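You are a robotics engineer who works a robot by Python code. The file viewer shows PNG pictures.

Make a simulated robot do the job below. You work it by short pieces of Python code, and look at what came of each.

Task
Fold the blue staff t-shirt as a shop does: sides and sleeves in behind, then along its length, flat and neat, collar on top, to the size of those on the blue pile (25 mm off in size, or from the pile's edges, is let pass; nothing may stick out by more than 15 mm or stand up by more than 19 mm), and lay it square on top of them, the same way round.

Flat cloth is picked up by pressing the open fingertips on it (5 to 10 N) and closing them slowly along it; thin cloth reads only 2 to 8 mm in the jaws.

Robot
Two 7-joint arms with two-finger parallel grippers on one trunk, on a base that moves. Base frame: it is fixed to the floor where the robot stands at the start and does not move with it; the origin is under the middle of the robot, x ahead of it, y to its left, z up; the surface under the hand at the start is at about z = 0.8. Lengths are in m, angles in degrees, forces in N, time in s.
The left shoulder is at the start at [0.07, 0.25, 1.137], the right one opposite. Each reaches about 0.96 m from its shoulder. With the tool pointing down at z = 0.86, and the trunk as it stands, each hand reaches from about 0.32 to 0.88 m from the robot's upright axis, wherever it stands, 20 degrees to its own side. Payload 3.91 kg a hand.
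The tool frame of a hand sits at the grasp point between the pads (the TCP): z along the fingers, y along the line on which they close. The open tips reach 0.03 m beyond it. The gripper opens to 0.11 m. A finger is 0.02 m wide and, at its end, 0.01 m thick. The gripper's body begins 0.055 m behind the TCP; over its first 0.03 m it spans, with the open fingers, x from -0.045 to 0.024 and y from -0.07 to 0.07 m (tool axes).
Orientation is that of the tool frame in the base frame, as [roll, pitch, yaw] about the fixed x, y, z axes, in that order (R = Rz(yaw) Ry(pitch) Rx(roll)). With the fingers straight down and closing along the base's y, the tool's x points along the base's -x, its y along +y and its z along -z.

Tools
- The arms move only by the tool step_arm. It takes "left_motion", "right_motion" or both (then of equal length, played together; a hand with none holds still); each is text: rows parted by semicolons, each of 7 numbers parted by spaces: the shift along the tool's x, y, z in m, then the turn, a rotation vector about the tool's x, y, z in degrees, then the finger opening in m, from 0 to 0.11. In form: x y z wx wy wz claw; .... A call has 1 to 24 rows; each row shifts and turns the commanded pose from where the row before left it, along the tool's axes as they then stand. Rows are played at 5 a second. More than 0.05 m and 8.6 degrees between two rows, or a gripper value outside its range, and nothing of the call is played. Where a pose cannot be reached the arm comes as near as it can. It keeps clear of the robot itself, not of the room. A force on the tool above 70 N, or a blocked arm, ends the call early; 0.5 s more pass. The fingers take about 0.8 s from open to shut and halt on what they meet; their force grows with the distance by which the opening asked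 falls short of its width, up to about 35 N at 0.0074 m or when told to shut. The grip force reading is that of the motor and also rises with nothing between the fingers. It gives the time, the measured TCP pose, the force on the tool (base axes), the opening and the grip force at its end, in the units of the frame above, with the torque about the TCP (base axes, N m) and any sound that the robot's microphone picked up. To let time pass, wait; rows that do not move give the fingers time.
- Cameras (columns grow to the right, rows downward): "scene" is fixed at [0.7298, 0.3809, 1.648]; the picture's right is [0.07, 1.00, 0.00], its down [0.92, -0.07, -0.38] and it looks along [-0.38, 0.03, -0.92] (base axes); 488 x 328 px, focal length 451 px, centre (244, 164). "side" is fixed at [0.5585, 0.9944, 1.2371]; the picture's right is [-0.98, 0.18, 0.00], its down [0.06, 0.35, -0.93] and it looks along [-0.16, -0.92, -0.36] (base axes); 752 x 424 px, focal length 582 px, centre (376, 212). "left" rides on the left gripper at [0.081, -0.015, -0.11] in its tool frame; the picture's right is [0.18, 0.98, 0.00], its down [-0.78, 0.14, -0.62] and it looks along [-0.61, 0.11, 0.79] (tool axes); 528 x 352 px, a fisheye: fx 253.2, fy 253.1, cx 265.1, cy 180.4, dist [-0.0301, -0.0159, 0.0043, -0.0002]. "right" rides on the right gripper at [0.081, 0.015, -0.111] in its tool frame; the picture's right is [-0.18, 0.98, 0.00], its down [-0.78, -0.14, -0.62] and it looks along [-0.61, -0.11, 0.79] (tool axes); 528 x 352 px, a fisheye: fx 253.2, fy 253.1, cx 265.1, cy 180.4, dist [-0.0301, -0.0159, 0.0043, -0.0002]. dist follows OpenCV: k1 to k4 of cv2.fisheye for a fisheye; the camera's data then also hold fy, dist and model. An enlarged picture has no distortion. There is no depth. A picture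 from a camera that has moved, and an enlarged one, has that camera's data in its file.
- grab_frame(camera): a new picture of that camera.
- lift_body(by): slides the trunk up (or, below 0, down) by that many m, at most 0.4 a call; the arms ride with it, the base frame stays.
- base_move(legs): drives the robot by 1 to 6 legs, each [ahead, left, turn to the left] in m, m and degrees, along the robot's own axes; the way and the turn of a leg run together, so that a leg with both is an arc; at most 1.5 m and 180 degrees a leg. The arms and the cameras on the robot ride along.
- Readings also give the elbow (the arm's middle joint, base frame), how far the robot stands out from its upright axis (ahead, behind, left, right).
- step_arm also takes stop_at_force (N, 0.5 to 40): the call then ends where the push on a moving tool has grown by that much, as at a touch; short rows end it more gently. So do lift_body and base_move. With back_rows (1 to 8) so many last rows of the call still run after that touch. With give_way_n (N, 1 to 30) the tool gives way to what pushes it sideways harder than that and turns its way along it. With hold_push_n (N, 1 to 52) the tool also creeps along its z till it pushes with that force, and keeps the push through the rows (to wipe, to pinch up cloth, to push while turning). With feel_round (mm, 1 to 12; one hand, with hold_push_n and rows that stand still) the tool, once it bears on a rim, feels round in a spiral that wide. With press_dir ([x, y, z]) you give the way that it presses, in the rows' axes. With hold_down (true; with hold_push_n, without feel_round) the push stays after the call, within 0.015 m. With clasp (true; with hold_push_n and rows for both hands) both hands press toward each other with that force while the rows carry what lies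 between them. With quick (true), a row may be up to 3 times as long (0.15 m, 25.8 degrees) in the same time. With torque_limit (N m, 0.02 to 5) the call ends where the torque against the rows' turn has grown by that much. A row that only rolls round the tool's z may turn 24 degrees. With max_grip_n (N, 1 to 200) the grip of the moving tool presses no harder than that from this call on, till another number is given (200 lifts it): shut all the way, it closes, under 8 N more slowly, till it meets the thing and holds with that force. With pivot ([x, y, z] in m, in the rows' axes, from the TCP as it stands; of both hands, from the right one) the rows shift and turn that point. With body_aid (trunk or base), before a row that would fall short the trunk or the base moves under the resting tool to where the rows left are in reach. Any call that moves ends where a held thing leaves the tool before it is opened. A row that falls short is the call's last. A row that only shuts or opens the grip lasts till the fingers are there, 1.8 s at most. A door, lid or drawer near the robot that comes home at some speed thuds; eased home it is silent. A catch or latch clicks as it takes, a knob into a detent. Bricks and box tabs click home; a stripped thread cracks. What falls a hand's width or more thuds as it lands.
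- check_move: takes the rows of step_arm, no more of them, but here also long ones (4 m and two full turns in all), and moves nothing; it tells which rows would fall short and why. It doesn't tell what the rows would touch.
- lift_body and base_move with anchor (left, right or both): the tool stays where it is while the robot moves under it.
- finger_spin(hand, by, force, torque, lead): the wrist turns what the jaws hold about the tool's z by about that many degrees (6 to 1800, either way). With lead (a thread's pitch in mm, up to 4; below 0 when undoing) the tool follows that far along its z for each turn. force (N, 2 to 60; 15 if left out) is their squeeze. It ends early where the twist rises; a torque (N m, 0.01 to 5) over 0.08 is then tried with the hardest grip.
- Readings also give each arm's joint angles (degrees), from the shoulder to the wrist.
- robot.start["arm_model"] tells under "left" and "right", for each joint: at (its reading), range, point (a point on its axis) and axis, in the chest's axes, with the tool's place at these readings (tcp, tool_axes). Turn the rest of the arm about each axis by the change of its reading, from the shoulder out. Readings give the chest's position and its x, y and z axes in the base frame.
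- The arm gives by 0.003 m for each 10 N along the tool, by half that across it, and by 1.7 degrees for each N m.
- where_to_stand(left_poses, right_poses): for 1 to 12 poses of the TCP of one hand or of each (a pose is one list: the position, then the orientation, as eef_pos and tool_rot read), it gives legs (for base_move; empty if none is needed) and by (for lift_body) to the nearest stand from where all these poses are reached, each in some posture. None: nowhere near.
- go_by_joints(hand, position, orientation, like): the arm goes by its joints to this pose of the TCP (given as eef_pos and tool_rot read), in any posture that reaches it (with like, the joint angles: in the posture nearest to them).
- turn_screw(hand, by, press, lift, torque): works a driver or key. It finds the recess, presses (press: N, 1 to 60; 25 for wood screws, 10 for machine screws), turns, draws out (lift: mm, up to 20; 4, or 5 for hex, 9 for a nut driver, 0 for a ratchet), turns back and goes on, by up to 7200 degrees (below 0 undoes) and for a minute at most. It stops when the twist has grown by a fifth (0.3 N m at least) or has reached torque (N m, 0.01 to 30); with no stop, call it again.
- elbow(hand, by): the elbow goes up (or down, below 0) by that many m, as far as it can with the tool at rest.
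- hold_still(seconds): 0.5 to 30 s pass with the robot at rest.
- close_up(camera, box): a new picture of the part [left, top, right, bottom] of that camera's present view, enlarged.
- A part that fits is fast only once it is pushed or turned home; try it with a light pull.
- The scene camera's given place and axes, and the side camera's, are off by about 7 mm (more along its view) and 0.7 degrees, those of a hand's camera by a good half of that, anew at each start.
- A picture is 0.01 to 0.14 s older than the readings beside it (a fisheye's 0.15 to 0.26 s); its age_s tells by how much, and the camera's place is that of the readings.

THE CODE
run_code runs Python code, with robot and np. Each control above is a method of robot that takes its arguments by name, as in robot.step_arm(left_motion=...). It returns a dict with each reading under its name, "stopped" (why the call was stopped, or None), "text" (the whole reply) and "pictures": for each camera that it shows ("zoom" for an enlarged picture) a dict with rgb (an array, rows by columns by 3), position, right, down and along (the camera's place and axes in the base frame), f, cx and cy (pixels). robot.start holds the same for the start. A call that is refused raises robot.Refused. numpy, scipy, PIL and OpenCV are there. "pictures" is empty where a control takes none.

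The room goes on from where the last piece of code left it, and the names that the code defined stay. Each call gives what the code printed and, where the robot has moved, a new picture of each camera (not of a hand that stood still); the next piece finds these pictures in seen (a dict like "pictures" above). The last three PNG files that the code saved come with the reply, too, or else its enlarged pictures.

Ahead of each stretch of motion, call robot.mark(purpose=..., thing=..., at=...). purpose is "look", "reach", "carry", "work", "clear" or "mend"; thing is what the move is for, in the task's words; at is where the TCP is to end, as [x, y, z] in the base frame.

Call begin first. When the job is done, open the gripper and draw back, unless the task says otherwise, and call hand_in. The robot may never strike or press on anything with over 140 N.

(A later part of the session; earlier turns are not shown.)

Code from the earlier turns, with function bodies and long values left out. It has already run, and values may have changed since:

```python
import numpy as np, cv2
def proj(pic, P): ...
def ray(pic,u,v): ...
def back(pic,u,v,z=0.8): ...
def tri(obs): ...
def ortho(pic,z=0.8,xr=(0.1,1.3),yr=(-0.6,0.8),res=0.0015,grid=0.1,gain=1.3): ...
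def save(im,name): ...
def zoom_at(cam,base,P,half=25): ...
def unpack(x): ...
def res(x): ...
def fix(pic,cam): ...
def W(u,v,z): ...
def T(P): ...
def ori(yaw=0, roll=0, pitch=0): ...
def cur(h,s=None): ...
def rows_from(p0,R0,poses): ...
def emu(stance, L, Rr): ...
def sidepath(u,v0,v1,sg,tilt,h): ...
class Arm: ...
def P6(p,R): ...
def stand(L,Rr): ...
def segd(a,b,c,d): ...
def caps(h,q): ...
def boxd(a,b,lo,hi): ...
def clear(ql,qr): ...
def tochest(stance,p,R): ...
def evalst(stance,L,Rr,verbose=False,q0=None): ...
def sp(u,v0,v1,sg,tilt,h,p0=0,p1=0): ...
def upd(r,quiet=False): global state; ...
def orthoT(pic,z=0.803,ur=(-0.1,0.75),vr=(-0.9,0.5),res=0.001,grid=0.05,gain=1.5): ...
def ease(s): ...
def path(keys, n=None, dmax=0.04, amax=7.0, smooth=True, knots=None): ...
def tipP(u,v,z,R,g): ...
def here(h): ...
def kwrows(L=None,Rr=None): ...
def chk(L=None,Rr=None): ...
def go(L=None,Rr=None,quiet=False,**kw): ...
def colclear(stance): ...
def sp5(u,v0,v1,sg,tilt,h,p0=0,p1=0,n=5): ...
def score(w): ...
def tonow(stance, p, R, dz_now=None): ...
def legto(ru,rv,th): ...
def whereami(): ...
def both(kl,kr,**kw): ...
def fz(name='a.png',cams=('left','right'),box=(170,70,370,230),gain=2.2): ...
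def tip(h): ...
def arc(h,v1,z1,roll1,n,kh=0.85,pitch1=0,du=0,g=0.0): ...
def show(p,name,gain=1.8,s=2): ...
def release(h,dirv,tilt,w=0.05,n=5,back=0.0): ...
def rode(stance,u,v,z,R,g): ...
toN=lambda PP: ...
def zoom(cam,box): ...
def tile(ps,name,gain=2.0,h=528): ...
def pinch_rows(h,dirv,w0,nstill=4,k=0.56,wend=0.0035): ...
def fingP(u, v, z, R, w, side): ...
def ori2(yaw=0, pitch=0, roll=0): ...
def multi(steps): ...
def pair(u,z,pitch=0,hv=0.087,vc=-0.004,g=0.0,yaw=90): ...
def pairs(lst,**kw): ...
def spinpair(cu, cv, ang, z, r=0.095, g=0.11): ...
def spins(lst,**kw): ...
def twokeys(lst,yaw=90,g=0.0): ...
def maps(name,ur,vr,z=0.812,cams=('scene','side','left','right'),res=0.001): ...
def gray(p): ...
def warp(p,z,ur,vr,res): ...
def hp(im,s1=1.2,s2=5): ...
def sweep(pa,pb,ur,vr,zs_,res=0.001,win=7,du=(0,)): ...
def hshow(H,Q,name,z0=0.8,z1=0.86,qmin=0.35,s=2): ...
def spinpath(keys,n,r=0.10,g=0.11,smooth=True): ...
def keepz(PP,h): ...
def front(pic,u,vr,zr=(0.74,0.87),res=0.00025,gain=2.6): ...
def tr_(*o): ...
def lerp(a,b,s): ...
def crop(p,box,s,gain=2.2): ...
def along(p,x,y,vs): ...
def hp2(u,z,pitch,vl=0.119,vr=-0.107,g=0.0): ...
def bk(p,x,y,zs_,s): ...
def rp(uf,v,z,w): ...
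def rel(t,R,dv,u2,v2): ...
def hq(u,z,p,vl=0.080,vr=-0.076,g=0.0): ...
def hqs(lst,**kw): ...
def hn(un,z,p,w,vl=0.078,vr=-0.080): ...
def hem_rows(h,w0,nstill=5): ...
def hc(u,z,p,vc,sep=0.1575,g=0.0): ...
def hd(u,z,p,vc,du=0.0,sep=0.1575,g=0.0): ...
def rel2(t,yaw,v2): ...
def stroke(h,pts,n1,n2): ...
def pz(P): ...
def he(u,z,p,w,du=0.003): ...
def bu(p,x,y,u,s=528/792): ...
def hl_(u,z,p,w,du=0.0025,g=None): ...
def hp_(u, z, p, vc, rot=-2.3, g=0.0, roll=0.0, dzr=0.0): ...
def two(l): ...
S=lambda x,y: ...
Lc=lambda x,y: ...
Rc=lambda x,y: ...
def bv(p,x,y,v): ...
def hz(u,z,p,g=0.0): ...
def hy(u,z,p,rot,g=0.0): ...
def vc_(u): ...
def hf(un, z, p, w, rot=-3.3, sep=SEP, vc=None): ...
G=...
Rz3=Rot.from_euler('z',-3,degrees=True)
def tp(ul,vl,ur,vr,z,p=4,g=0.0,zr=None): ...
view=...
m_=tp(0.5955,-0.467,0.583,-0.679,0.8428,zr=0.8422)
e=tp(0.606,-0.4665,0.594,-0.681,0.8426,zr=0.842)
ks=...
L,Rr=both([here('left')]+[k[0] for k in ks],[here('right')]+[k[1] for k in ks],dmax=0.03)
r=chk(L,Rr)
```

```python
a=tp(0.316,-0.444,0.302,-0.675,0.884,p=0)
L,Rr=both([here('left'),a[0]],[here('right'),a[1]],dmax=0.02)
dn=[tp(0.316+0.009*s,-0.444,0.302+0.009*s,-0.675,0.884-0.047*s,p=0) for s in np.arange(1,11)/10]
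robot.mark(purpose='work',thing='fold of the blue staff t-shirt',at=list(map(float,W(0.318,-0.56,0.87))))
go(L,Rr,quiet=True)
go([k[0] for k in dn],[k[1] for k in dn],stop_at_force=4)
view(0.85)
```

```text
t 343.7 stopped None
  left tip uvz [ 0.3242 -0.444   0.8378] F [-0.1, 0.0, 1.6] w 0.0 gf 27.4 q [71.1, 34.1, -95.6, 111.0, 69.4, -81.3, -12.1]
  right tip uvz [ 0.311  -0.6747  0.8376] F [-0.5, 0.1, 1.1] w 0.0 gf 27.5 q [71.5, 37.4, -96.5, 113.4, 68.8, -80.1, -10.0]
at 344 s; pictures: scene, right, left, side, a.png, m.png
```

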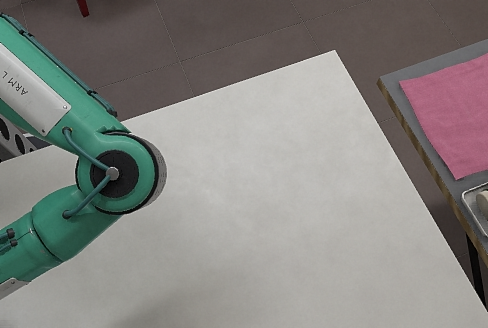

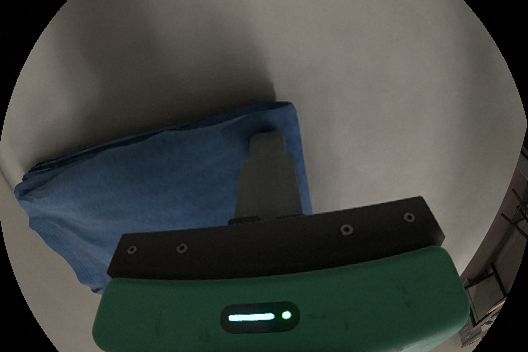

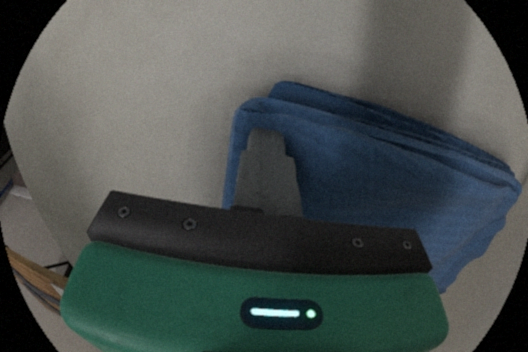

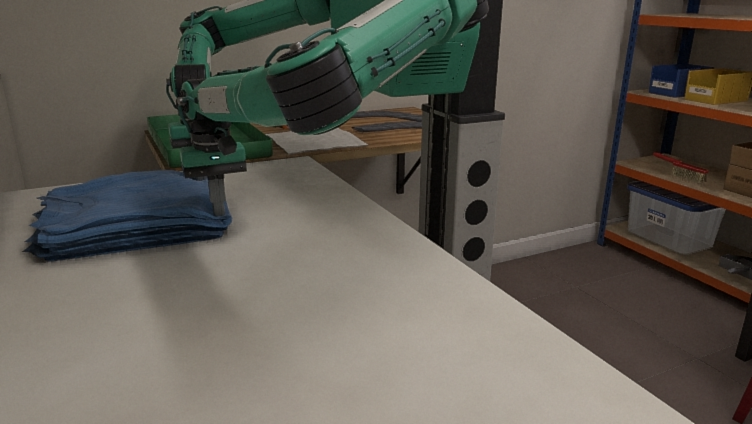

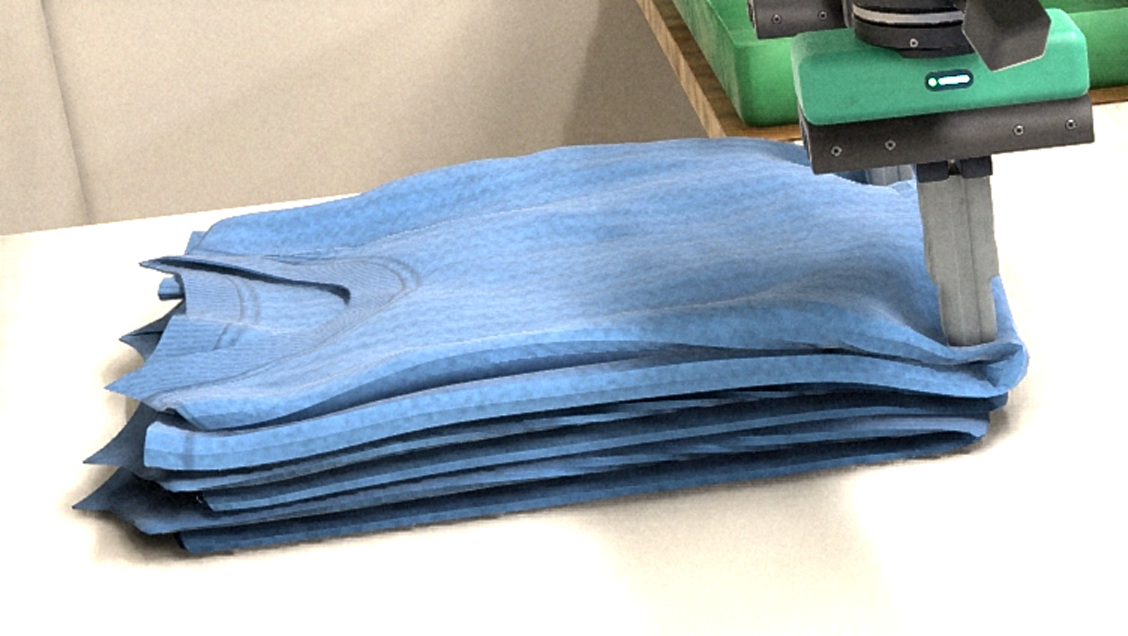

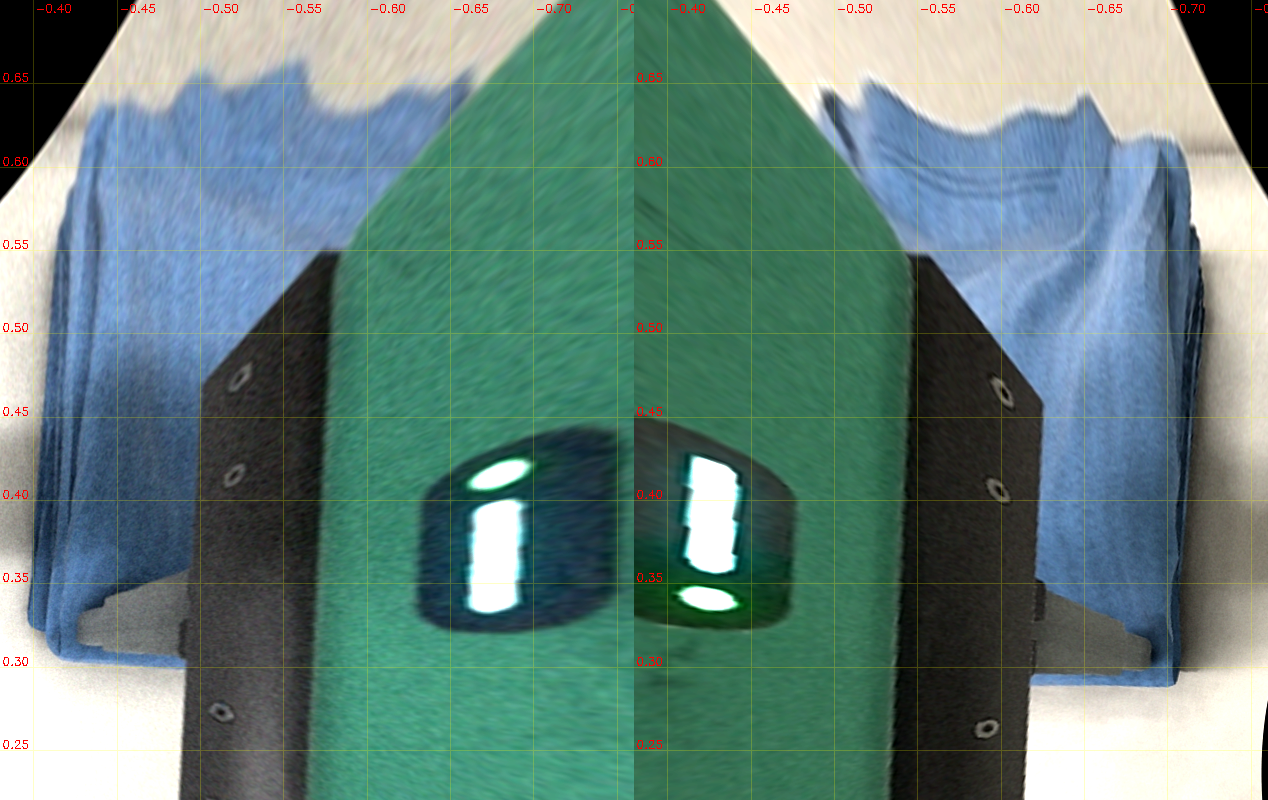

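```python
dn=[tp(0.3245,-0.444,0.311,-0.675,z,p=0) for z in (0.836,0.834,0.832,0.830)]
robot.mark(purpose='work',thing='fold of the blue staff t-shirt',at=list(map(float,W(0.318,-0.56,0.862))))
go([k[0] for k in dn],[k[1] for k in dn],stop_at_force=3)
ks=[tp(0.324,-0.446,0.311,-0.673,0.87,p=0),tp(0.323,-0.478,0.313,-0.64,0.895,p=0)]
L,Rr=both([here('left')]+[k[0] for k in ks],[here('right')]+[k[1] for k in ks],dmax=0.018)
go(L,Rr)
view(0.85)
```

```text
t 344.9 stopped None
  left tip uvz [ 0.3246 -0.4433  0.8303] F [-0.1, -0.4, 3.1] w 0.0 gf 27.3 q [70.2, 34.4, -95.7, 110.7, 68.4, -80.1, -12.1]
  right tip uvz [ 0.3113 -0.6748  0.8308] F [-0.4, 0.5, 2.4] w 0.0 gf 27.6 q [70.9, 37.3, -96.8, 112.8, 68.3, -79.5, -10.8]
t 346.5 stopped None
  left tip uvz [ 0.3236 -0.4784  0.8938] F [-0.1, 0.1, 0.2] w 0.0 gf 27.7 q [75.8, 30.1, -92.9, 112.5, 74.5, -85.7, -8.2]
  right tip uvz [ 0.3129 -0.6401  0.8941] F [0.0, 0.1, 0.2] w 0.0 gf 27.4 q [75.9, 33.5, -93.3, 114.6, 74.7, -84.8, -6.6]
at 347 s; pictures: scene, right, left, side, a.png, m.png
```

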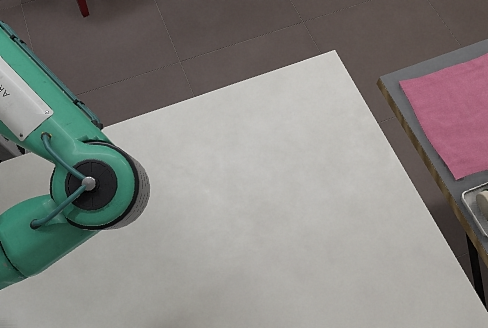

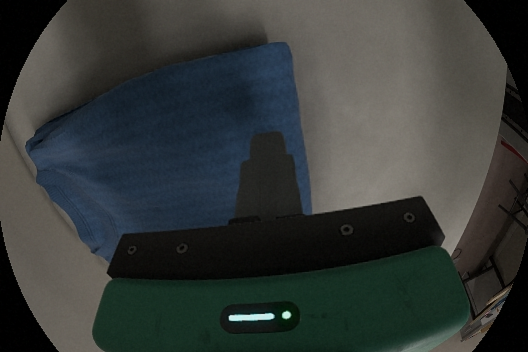

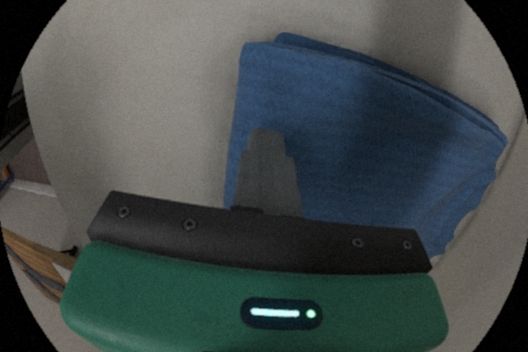

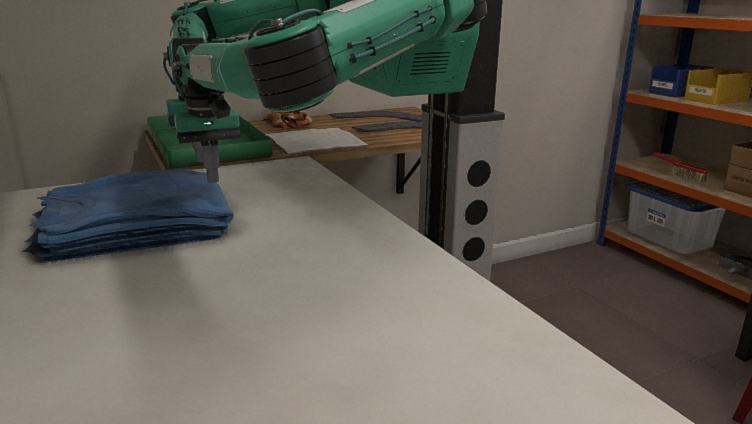

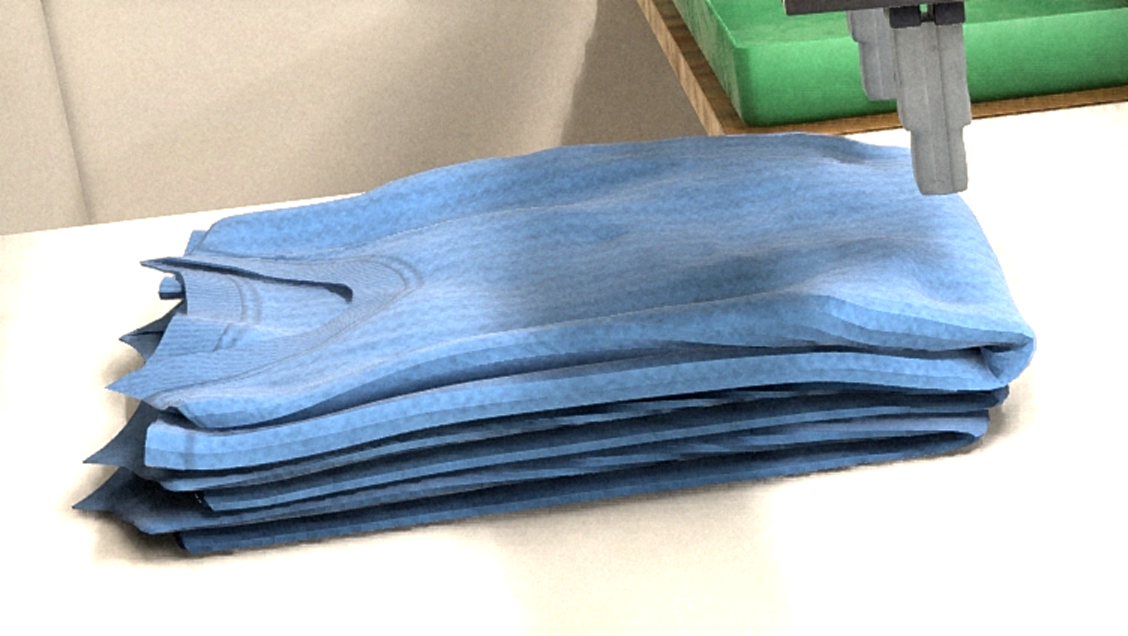

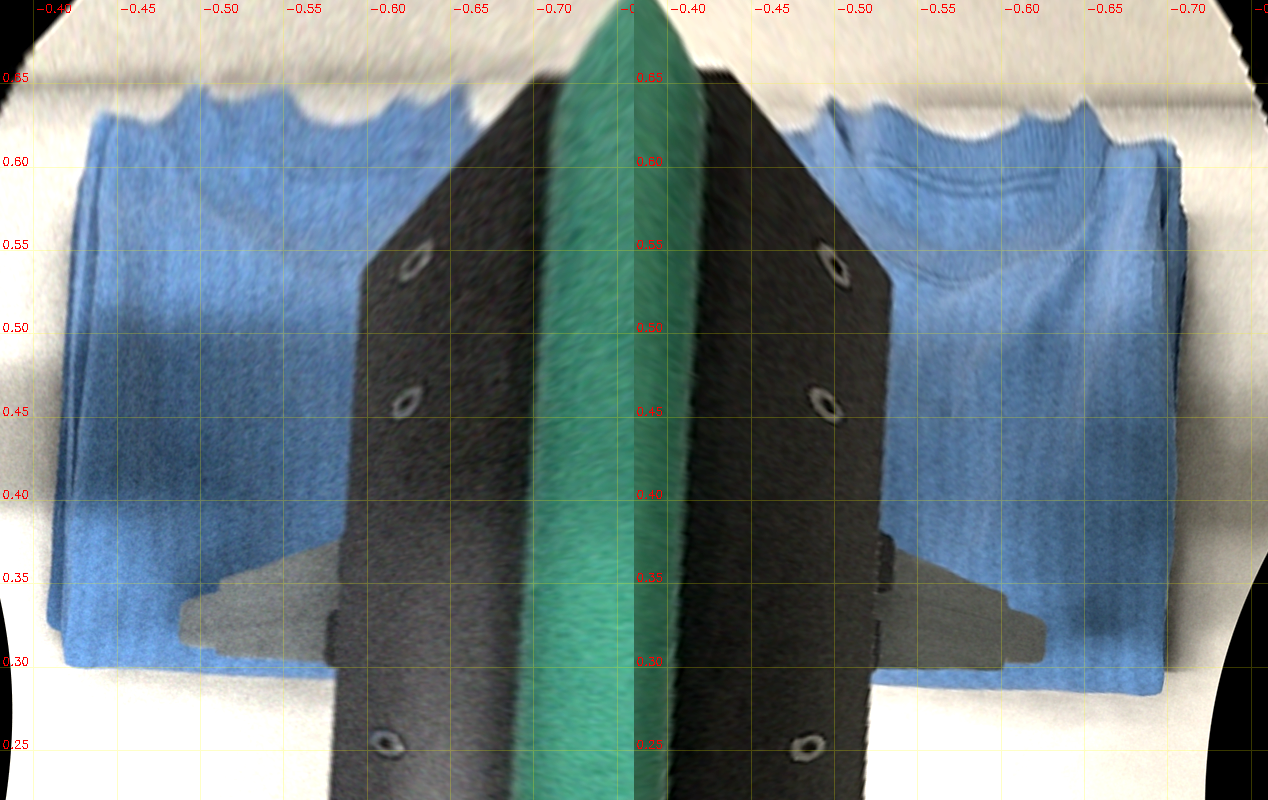

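```python
def ty(ul,vl,ur,vr,z,yaw=0,p=0,g=0.0,zr=None,roll=0): return tipP(ul,vl,z,Rz3*ori2(-yaw,p,roll),g),tipP(ur,vr,z if zr is None else zr,Rz3*ori2(yaw,p,-roll),g)
ks=[ty(0.42,-0.458,0.408,-0.668,0.915,yaw=45,g=0.025),ty(0.54,-0.445,0.527,-0.692,0.905,yaw=0,g=0.045)]
L,Rr=both([here('left')]+[k[0] for k in ks],[here('right')]+[k[1] for k in ks],dmax=0.03)
r=chk(L,Rr)
if 'every row' in r['text']:
    robot.mark(purpose='reach',thing='top half of the blue staff t-shirt',at=list(map(float,W(0.535,-0.568,0.885))))
    go(L,Rr)
    view(0.85)
    zl=zoom('left',(60,40,380,230)); zr=zoom('right',(150,40,470,230))
    tile([zr,zl],'b.png',gain=2.6,h=900)
```

```text
every row is in reach
t 350.4 stopped None
  left tip uvz [ 0.5397 -0.4443  0.9049] F [0.0, 0.0, 0.6] w 0.0451 gf 0.1 q [75.9, 21.9, -83.0, 72.1, 77.1, -87.4, 48.6]
  right tip uvz [ 0.5269 -0.6923  0.9046] F [0.0, 0.2, 0.1] w 0.0451 gf 0.0 q [76.6, 25.3, -84.6, 74.5, 78.4, -86.5, 50.1]
at 350 s; pictures: scene, right, left, side, a.png, m.png, b.png
```

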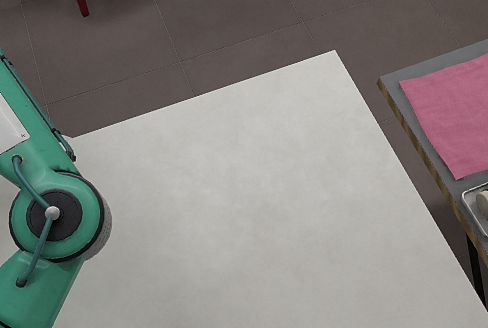

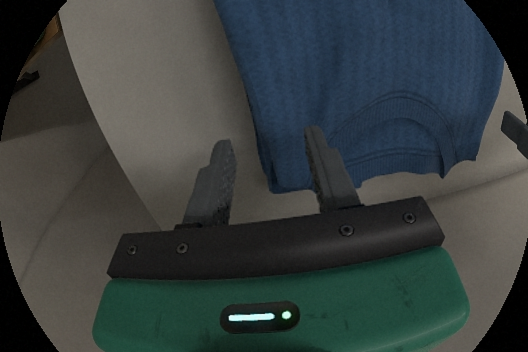

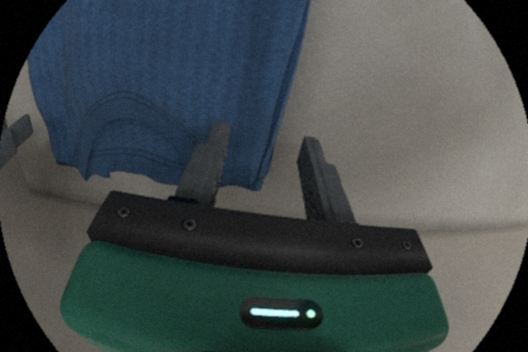

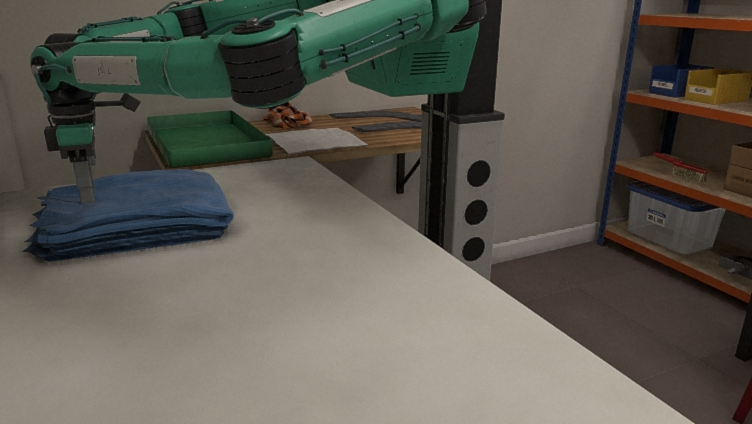

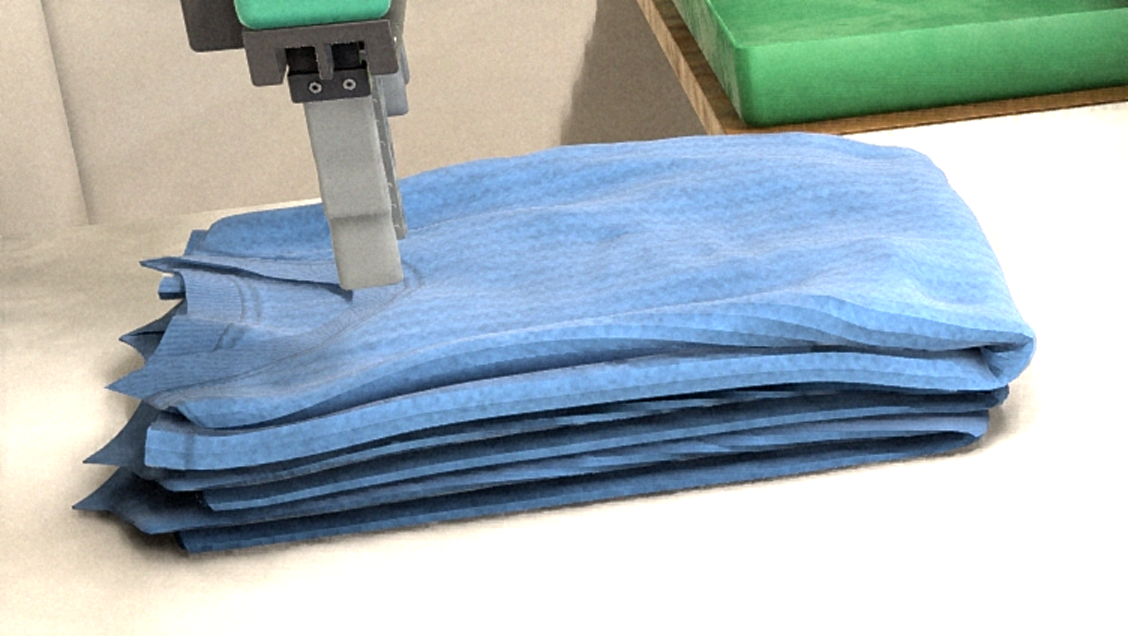

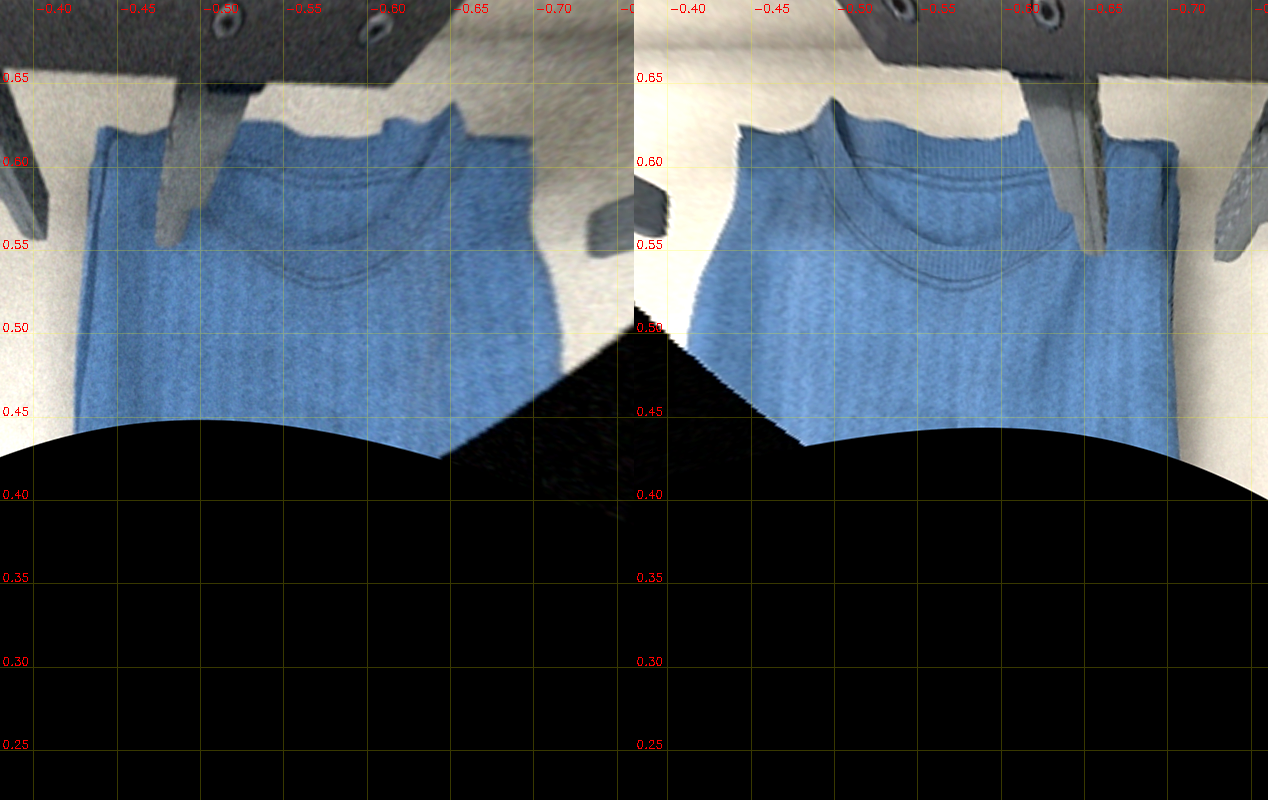

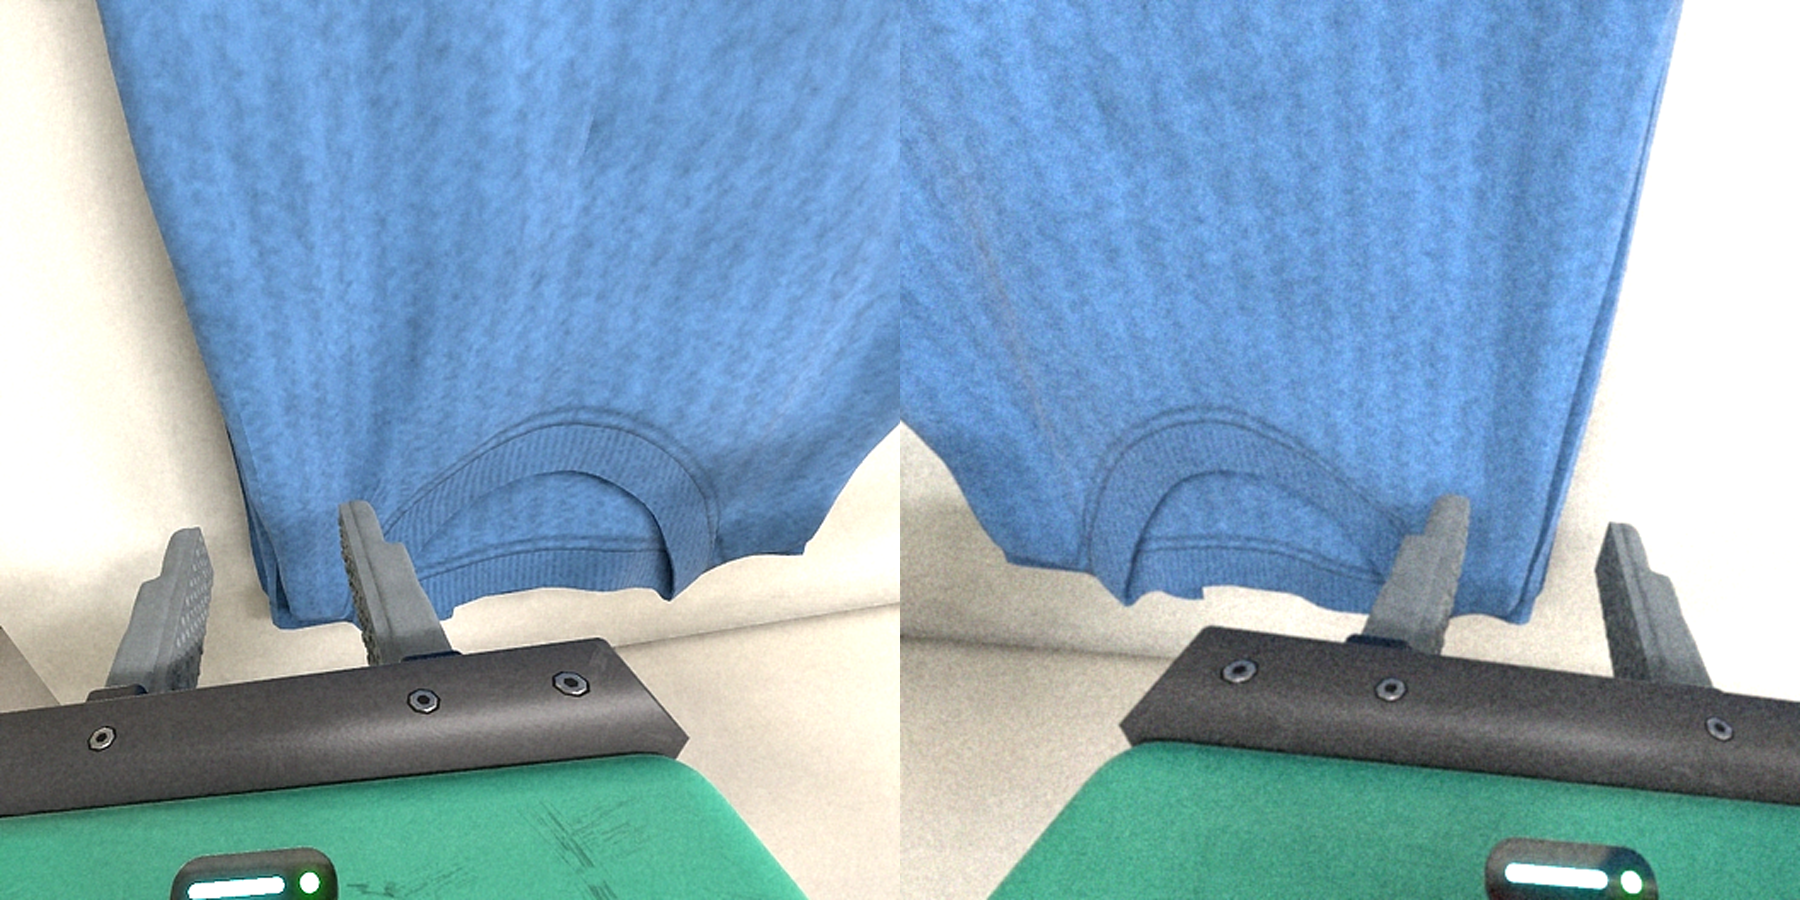

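```python
zl1=zoom('left',(225,145,285,205)); zr1=zoom('right',(248,148,308,208))
zl2=zoom('left',(45,120,185,200)); zr2=zoom('right',(345,120,490,200))
zs1=zoom('side',(15,185,75,262)); zs1f=fix(zs1,'side')
tile([zr1,zl1],'a.png',gain=3.2,h=792)
tile([zr2,zl2],'b.png',gain=3.2,h=792)
tile([zs1],'c.png',gain=3.0,h=848)
print(zs1['rgb'].shape,T(zl1['position']),T(zr1['position']))
```

```text
(424, 752, 3) [ 0.45852597 -0.4551437   1.0459    ] [ 0.44789638 -0.67341313  1.0461    ]
at 350 s; pictures: a.png, b.png, c.png
```

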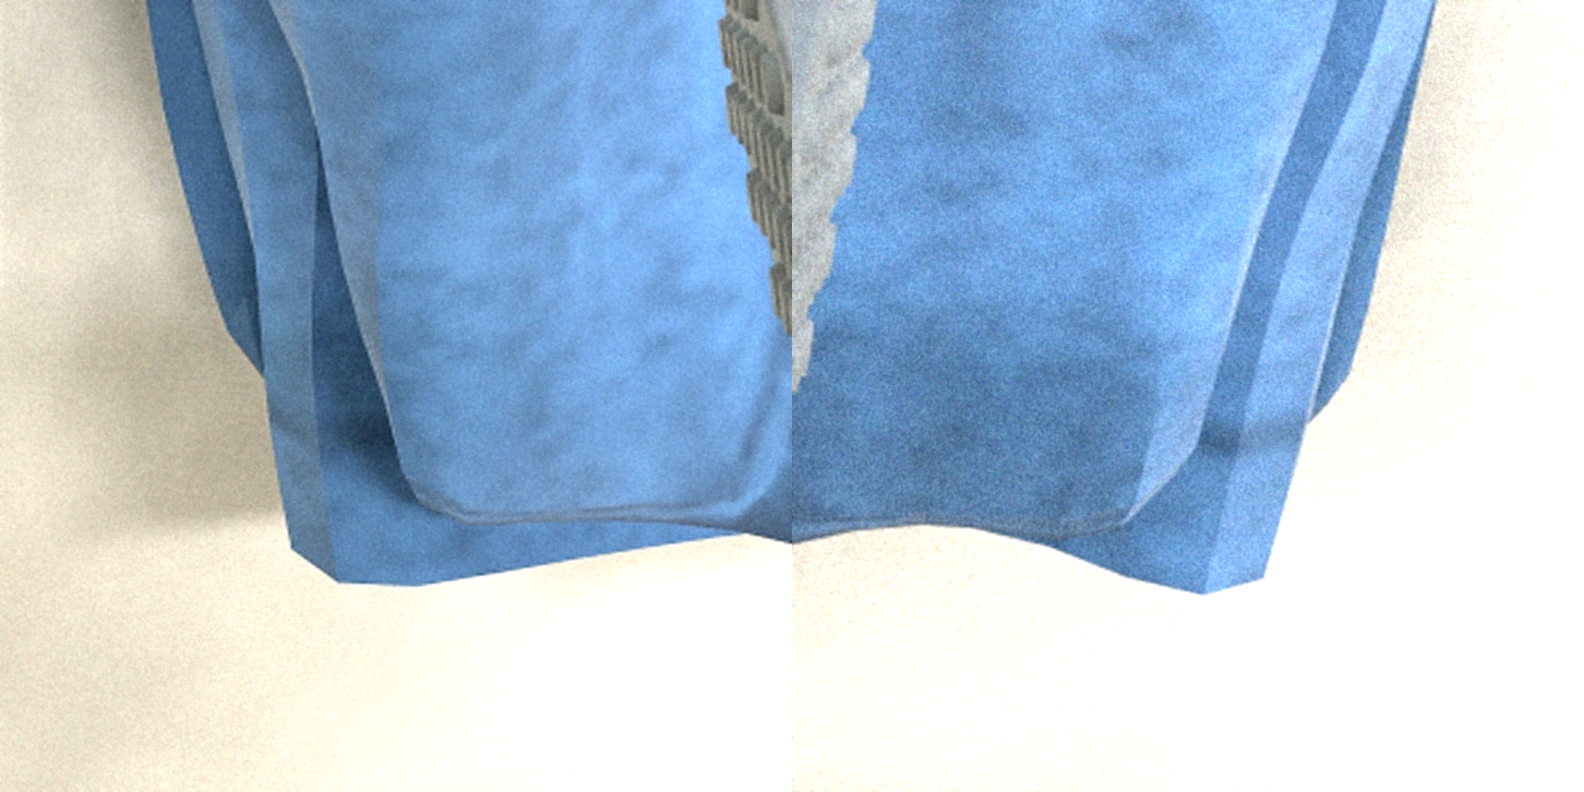

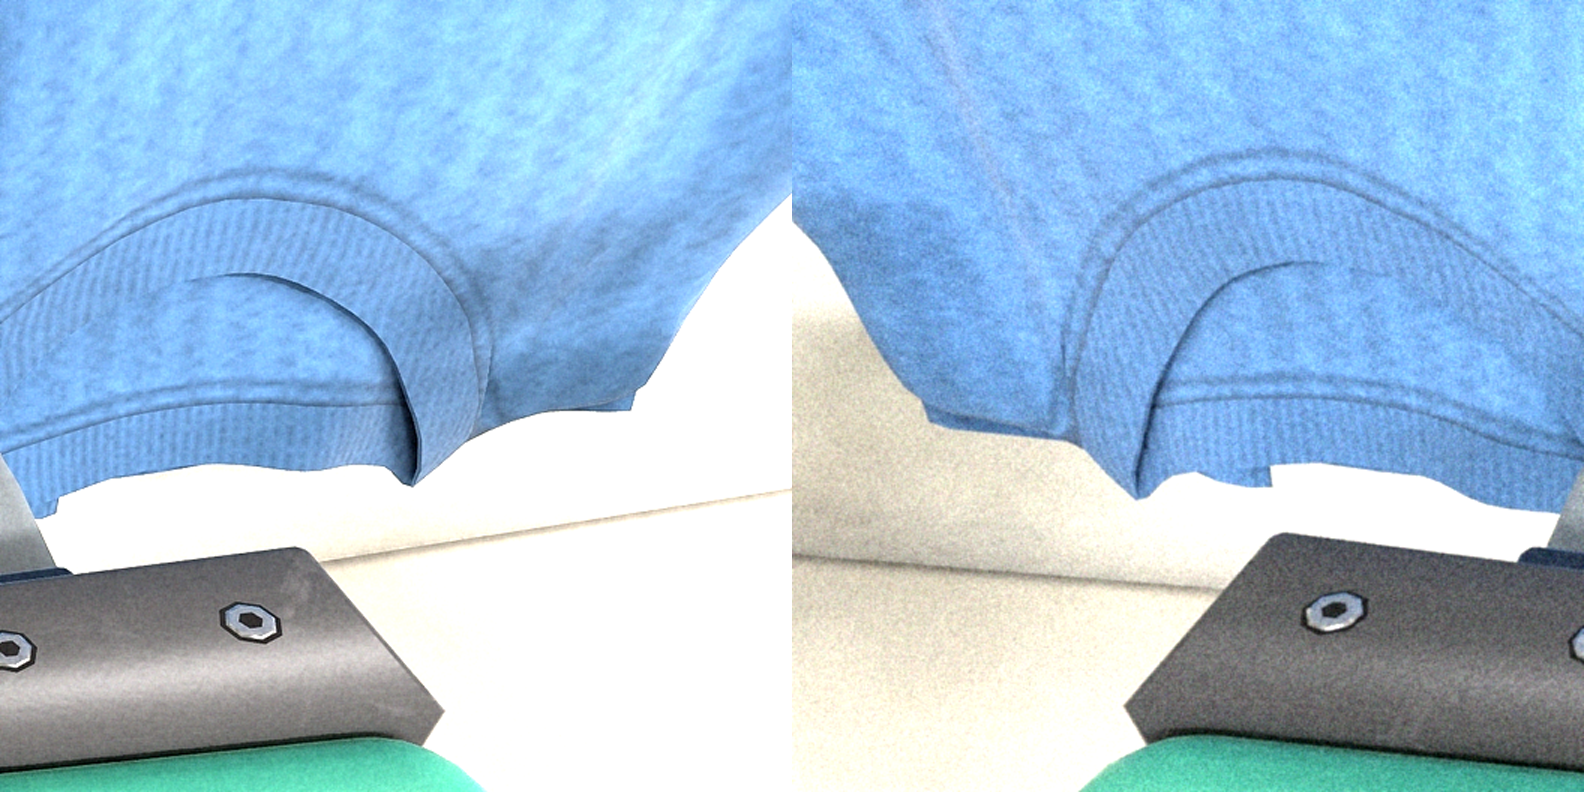

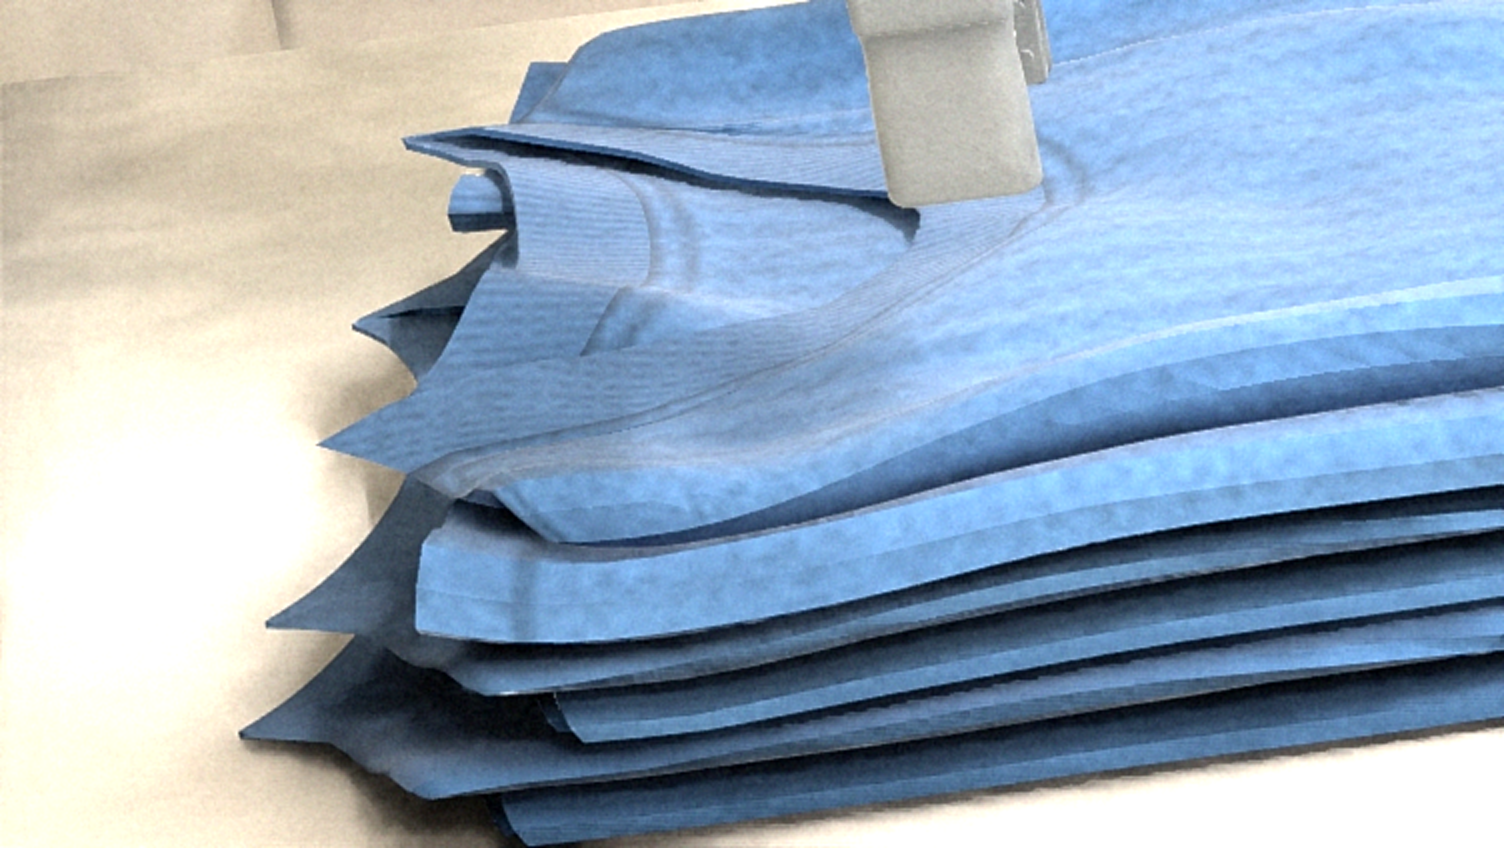

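```python
k3=424/848
print('finger tip',bv(zs1f,965*k3,199*k3,-0.4135),tip('left'))
for nm,(x,y,v) in dict(hemBot=(960,575,-0.434),hemMid=(960,535,-0.432),hemTop=(960,486,-0.442),topEdge=(960,432,-0.437),topTop=(960,378,-0.452),hemTop2=(1150,440,-0.439),topEdge2=(1150,380,-0.434),topTop2=(1150,335,-0.449)).items(): print(nm,bv(zs1f,x*k3,y*k3,v))
# edges as the hand cameras see them
Gl,Gr=G['left'],G['right']
save(np.hstack([orthoT(zoom('left',(200,60,340,200)),z=0.856,ur=(0.47,0.64),vr=(-0.49,-0.40),res=0.00022,grid=0.01,gain=2.8),orthoT(zoom('right',(200,60,340,200)),z=0.856,ur=(0.47,0.64),vr=(-0.74,-0.65),res=0.00022,grid=0.01,gain=2.8)]),'m.png')
# right edge's top line from the left camera and the side camera
zf=zoom('left',(20,20,120,180)); tile([zf],'a.png',gain=2.8,h=700)
```

```text
finger tip [ 0.5424 -0.4135  0.9038] [ 0.53965305 -0.44431477  0.90490023]
hemBot [ 0.5533 -0.434   0.8358]
hemMid [ 0.5522 -0.432   0.8432]
hemTop [ 0.5513 -0.442   0.8476]
topEdge [ 0.5497 -0.437   0.8583]
topTop [ 0.5488 -0.452   0.8619]
hemTop2 [ 0.5233 -0.439   0.8516]
topEdge2 [ 0.5218 -0.434   0.8634]
topTop2 [ 0.5208 -0.449   0.8655]
at 350 s; pictures: m.png, a.png
```

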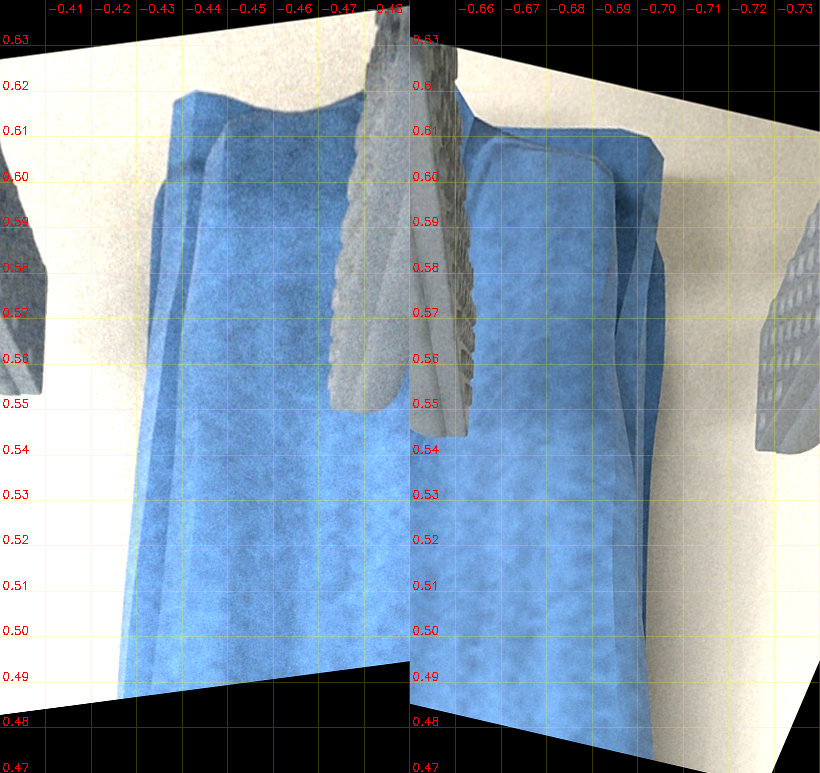

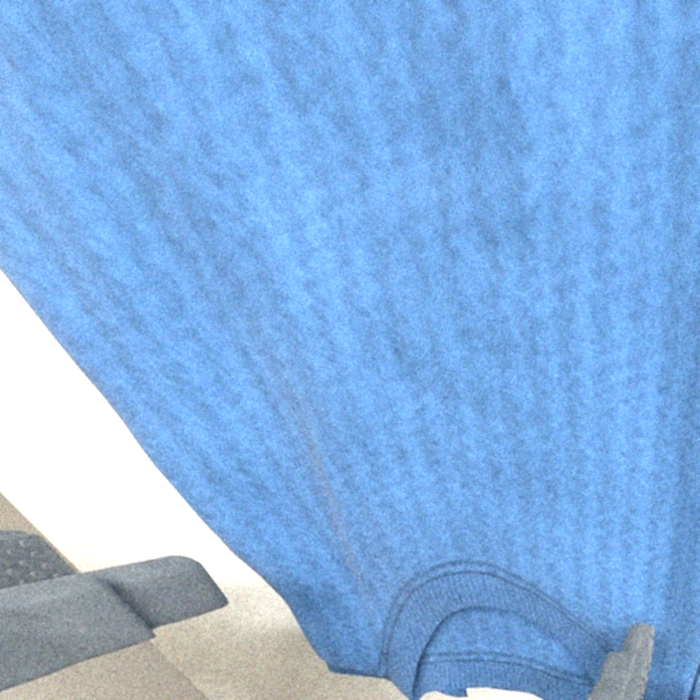

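```python
a=ty(0.536,-0.449,0.524,-0.688,0.853,g=0.045)
L,Rr=both([here('left'),a[0]],[here('right'),a[1]],dmax=0.014)
cl=[ty(0.536,-0.449,0.524,-0.688,0.853,g=w) for w in (0.045,0.038,0.031,0.024,0.017,0.0,0.0,0.0,0.0)]
L+=[k[0] for k in cl]; Rr+=[k[1] for k in cl]
r=chk(L,Rr)
if 'every row' in r['text']:
    robot.mark(purpose='reach',thing='top half of the blue staff t-shirt',at=list(map(float,W(0.53,-0.568,0.883))))
    go(L,Rr)
    zs=zoom('side',(10,140,250,280)); zsf=fix(zs,'side'); tile([zs],'a.png',gain=2.8,h=636)
    fz('b.png',cams=('right','left'),box=(170,50,370,210),gain=2.6)
```

```text
every row is in reach
t 354.7 stopped None
  left tip uvz [ 0.5361 -0.449   0.8533] F [0.0, -1.2, 0.1] w 0.0035 gf 34.6 q [72.7, 20.7, -85.3, 69.9, 75.0, -82.7, 48.4]
  right tip uvz [ 0.5247 -0.6879  0.853 ] F [-0.3, 1.2, 0.4] w 0.0032 gf 34.7 q [72.5, 24.1, -85.3, 72.3, 75.4, -82.3, 49.9]
at 355 s; pictures: scene, right, left, side, a.png, b.png
```

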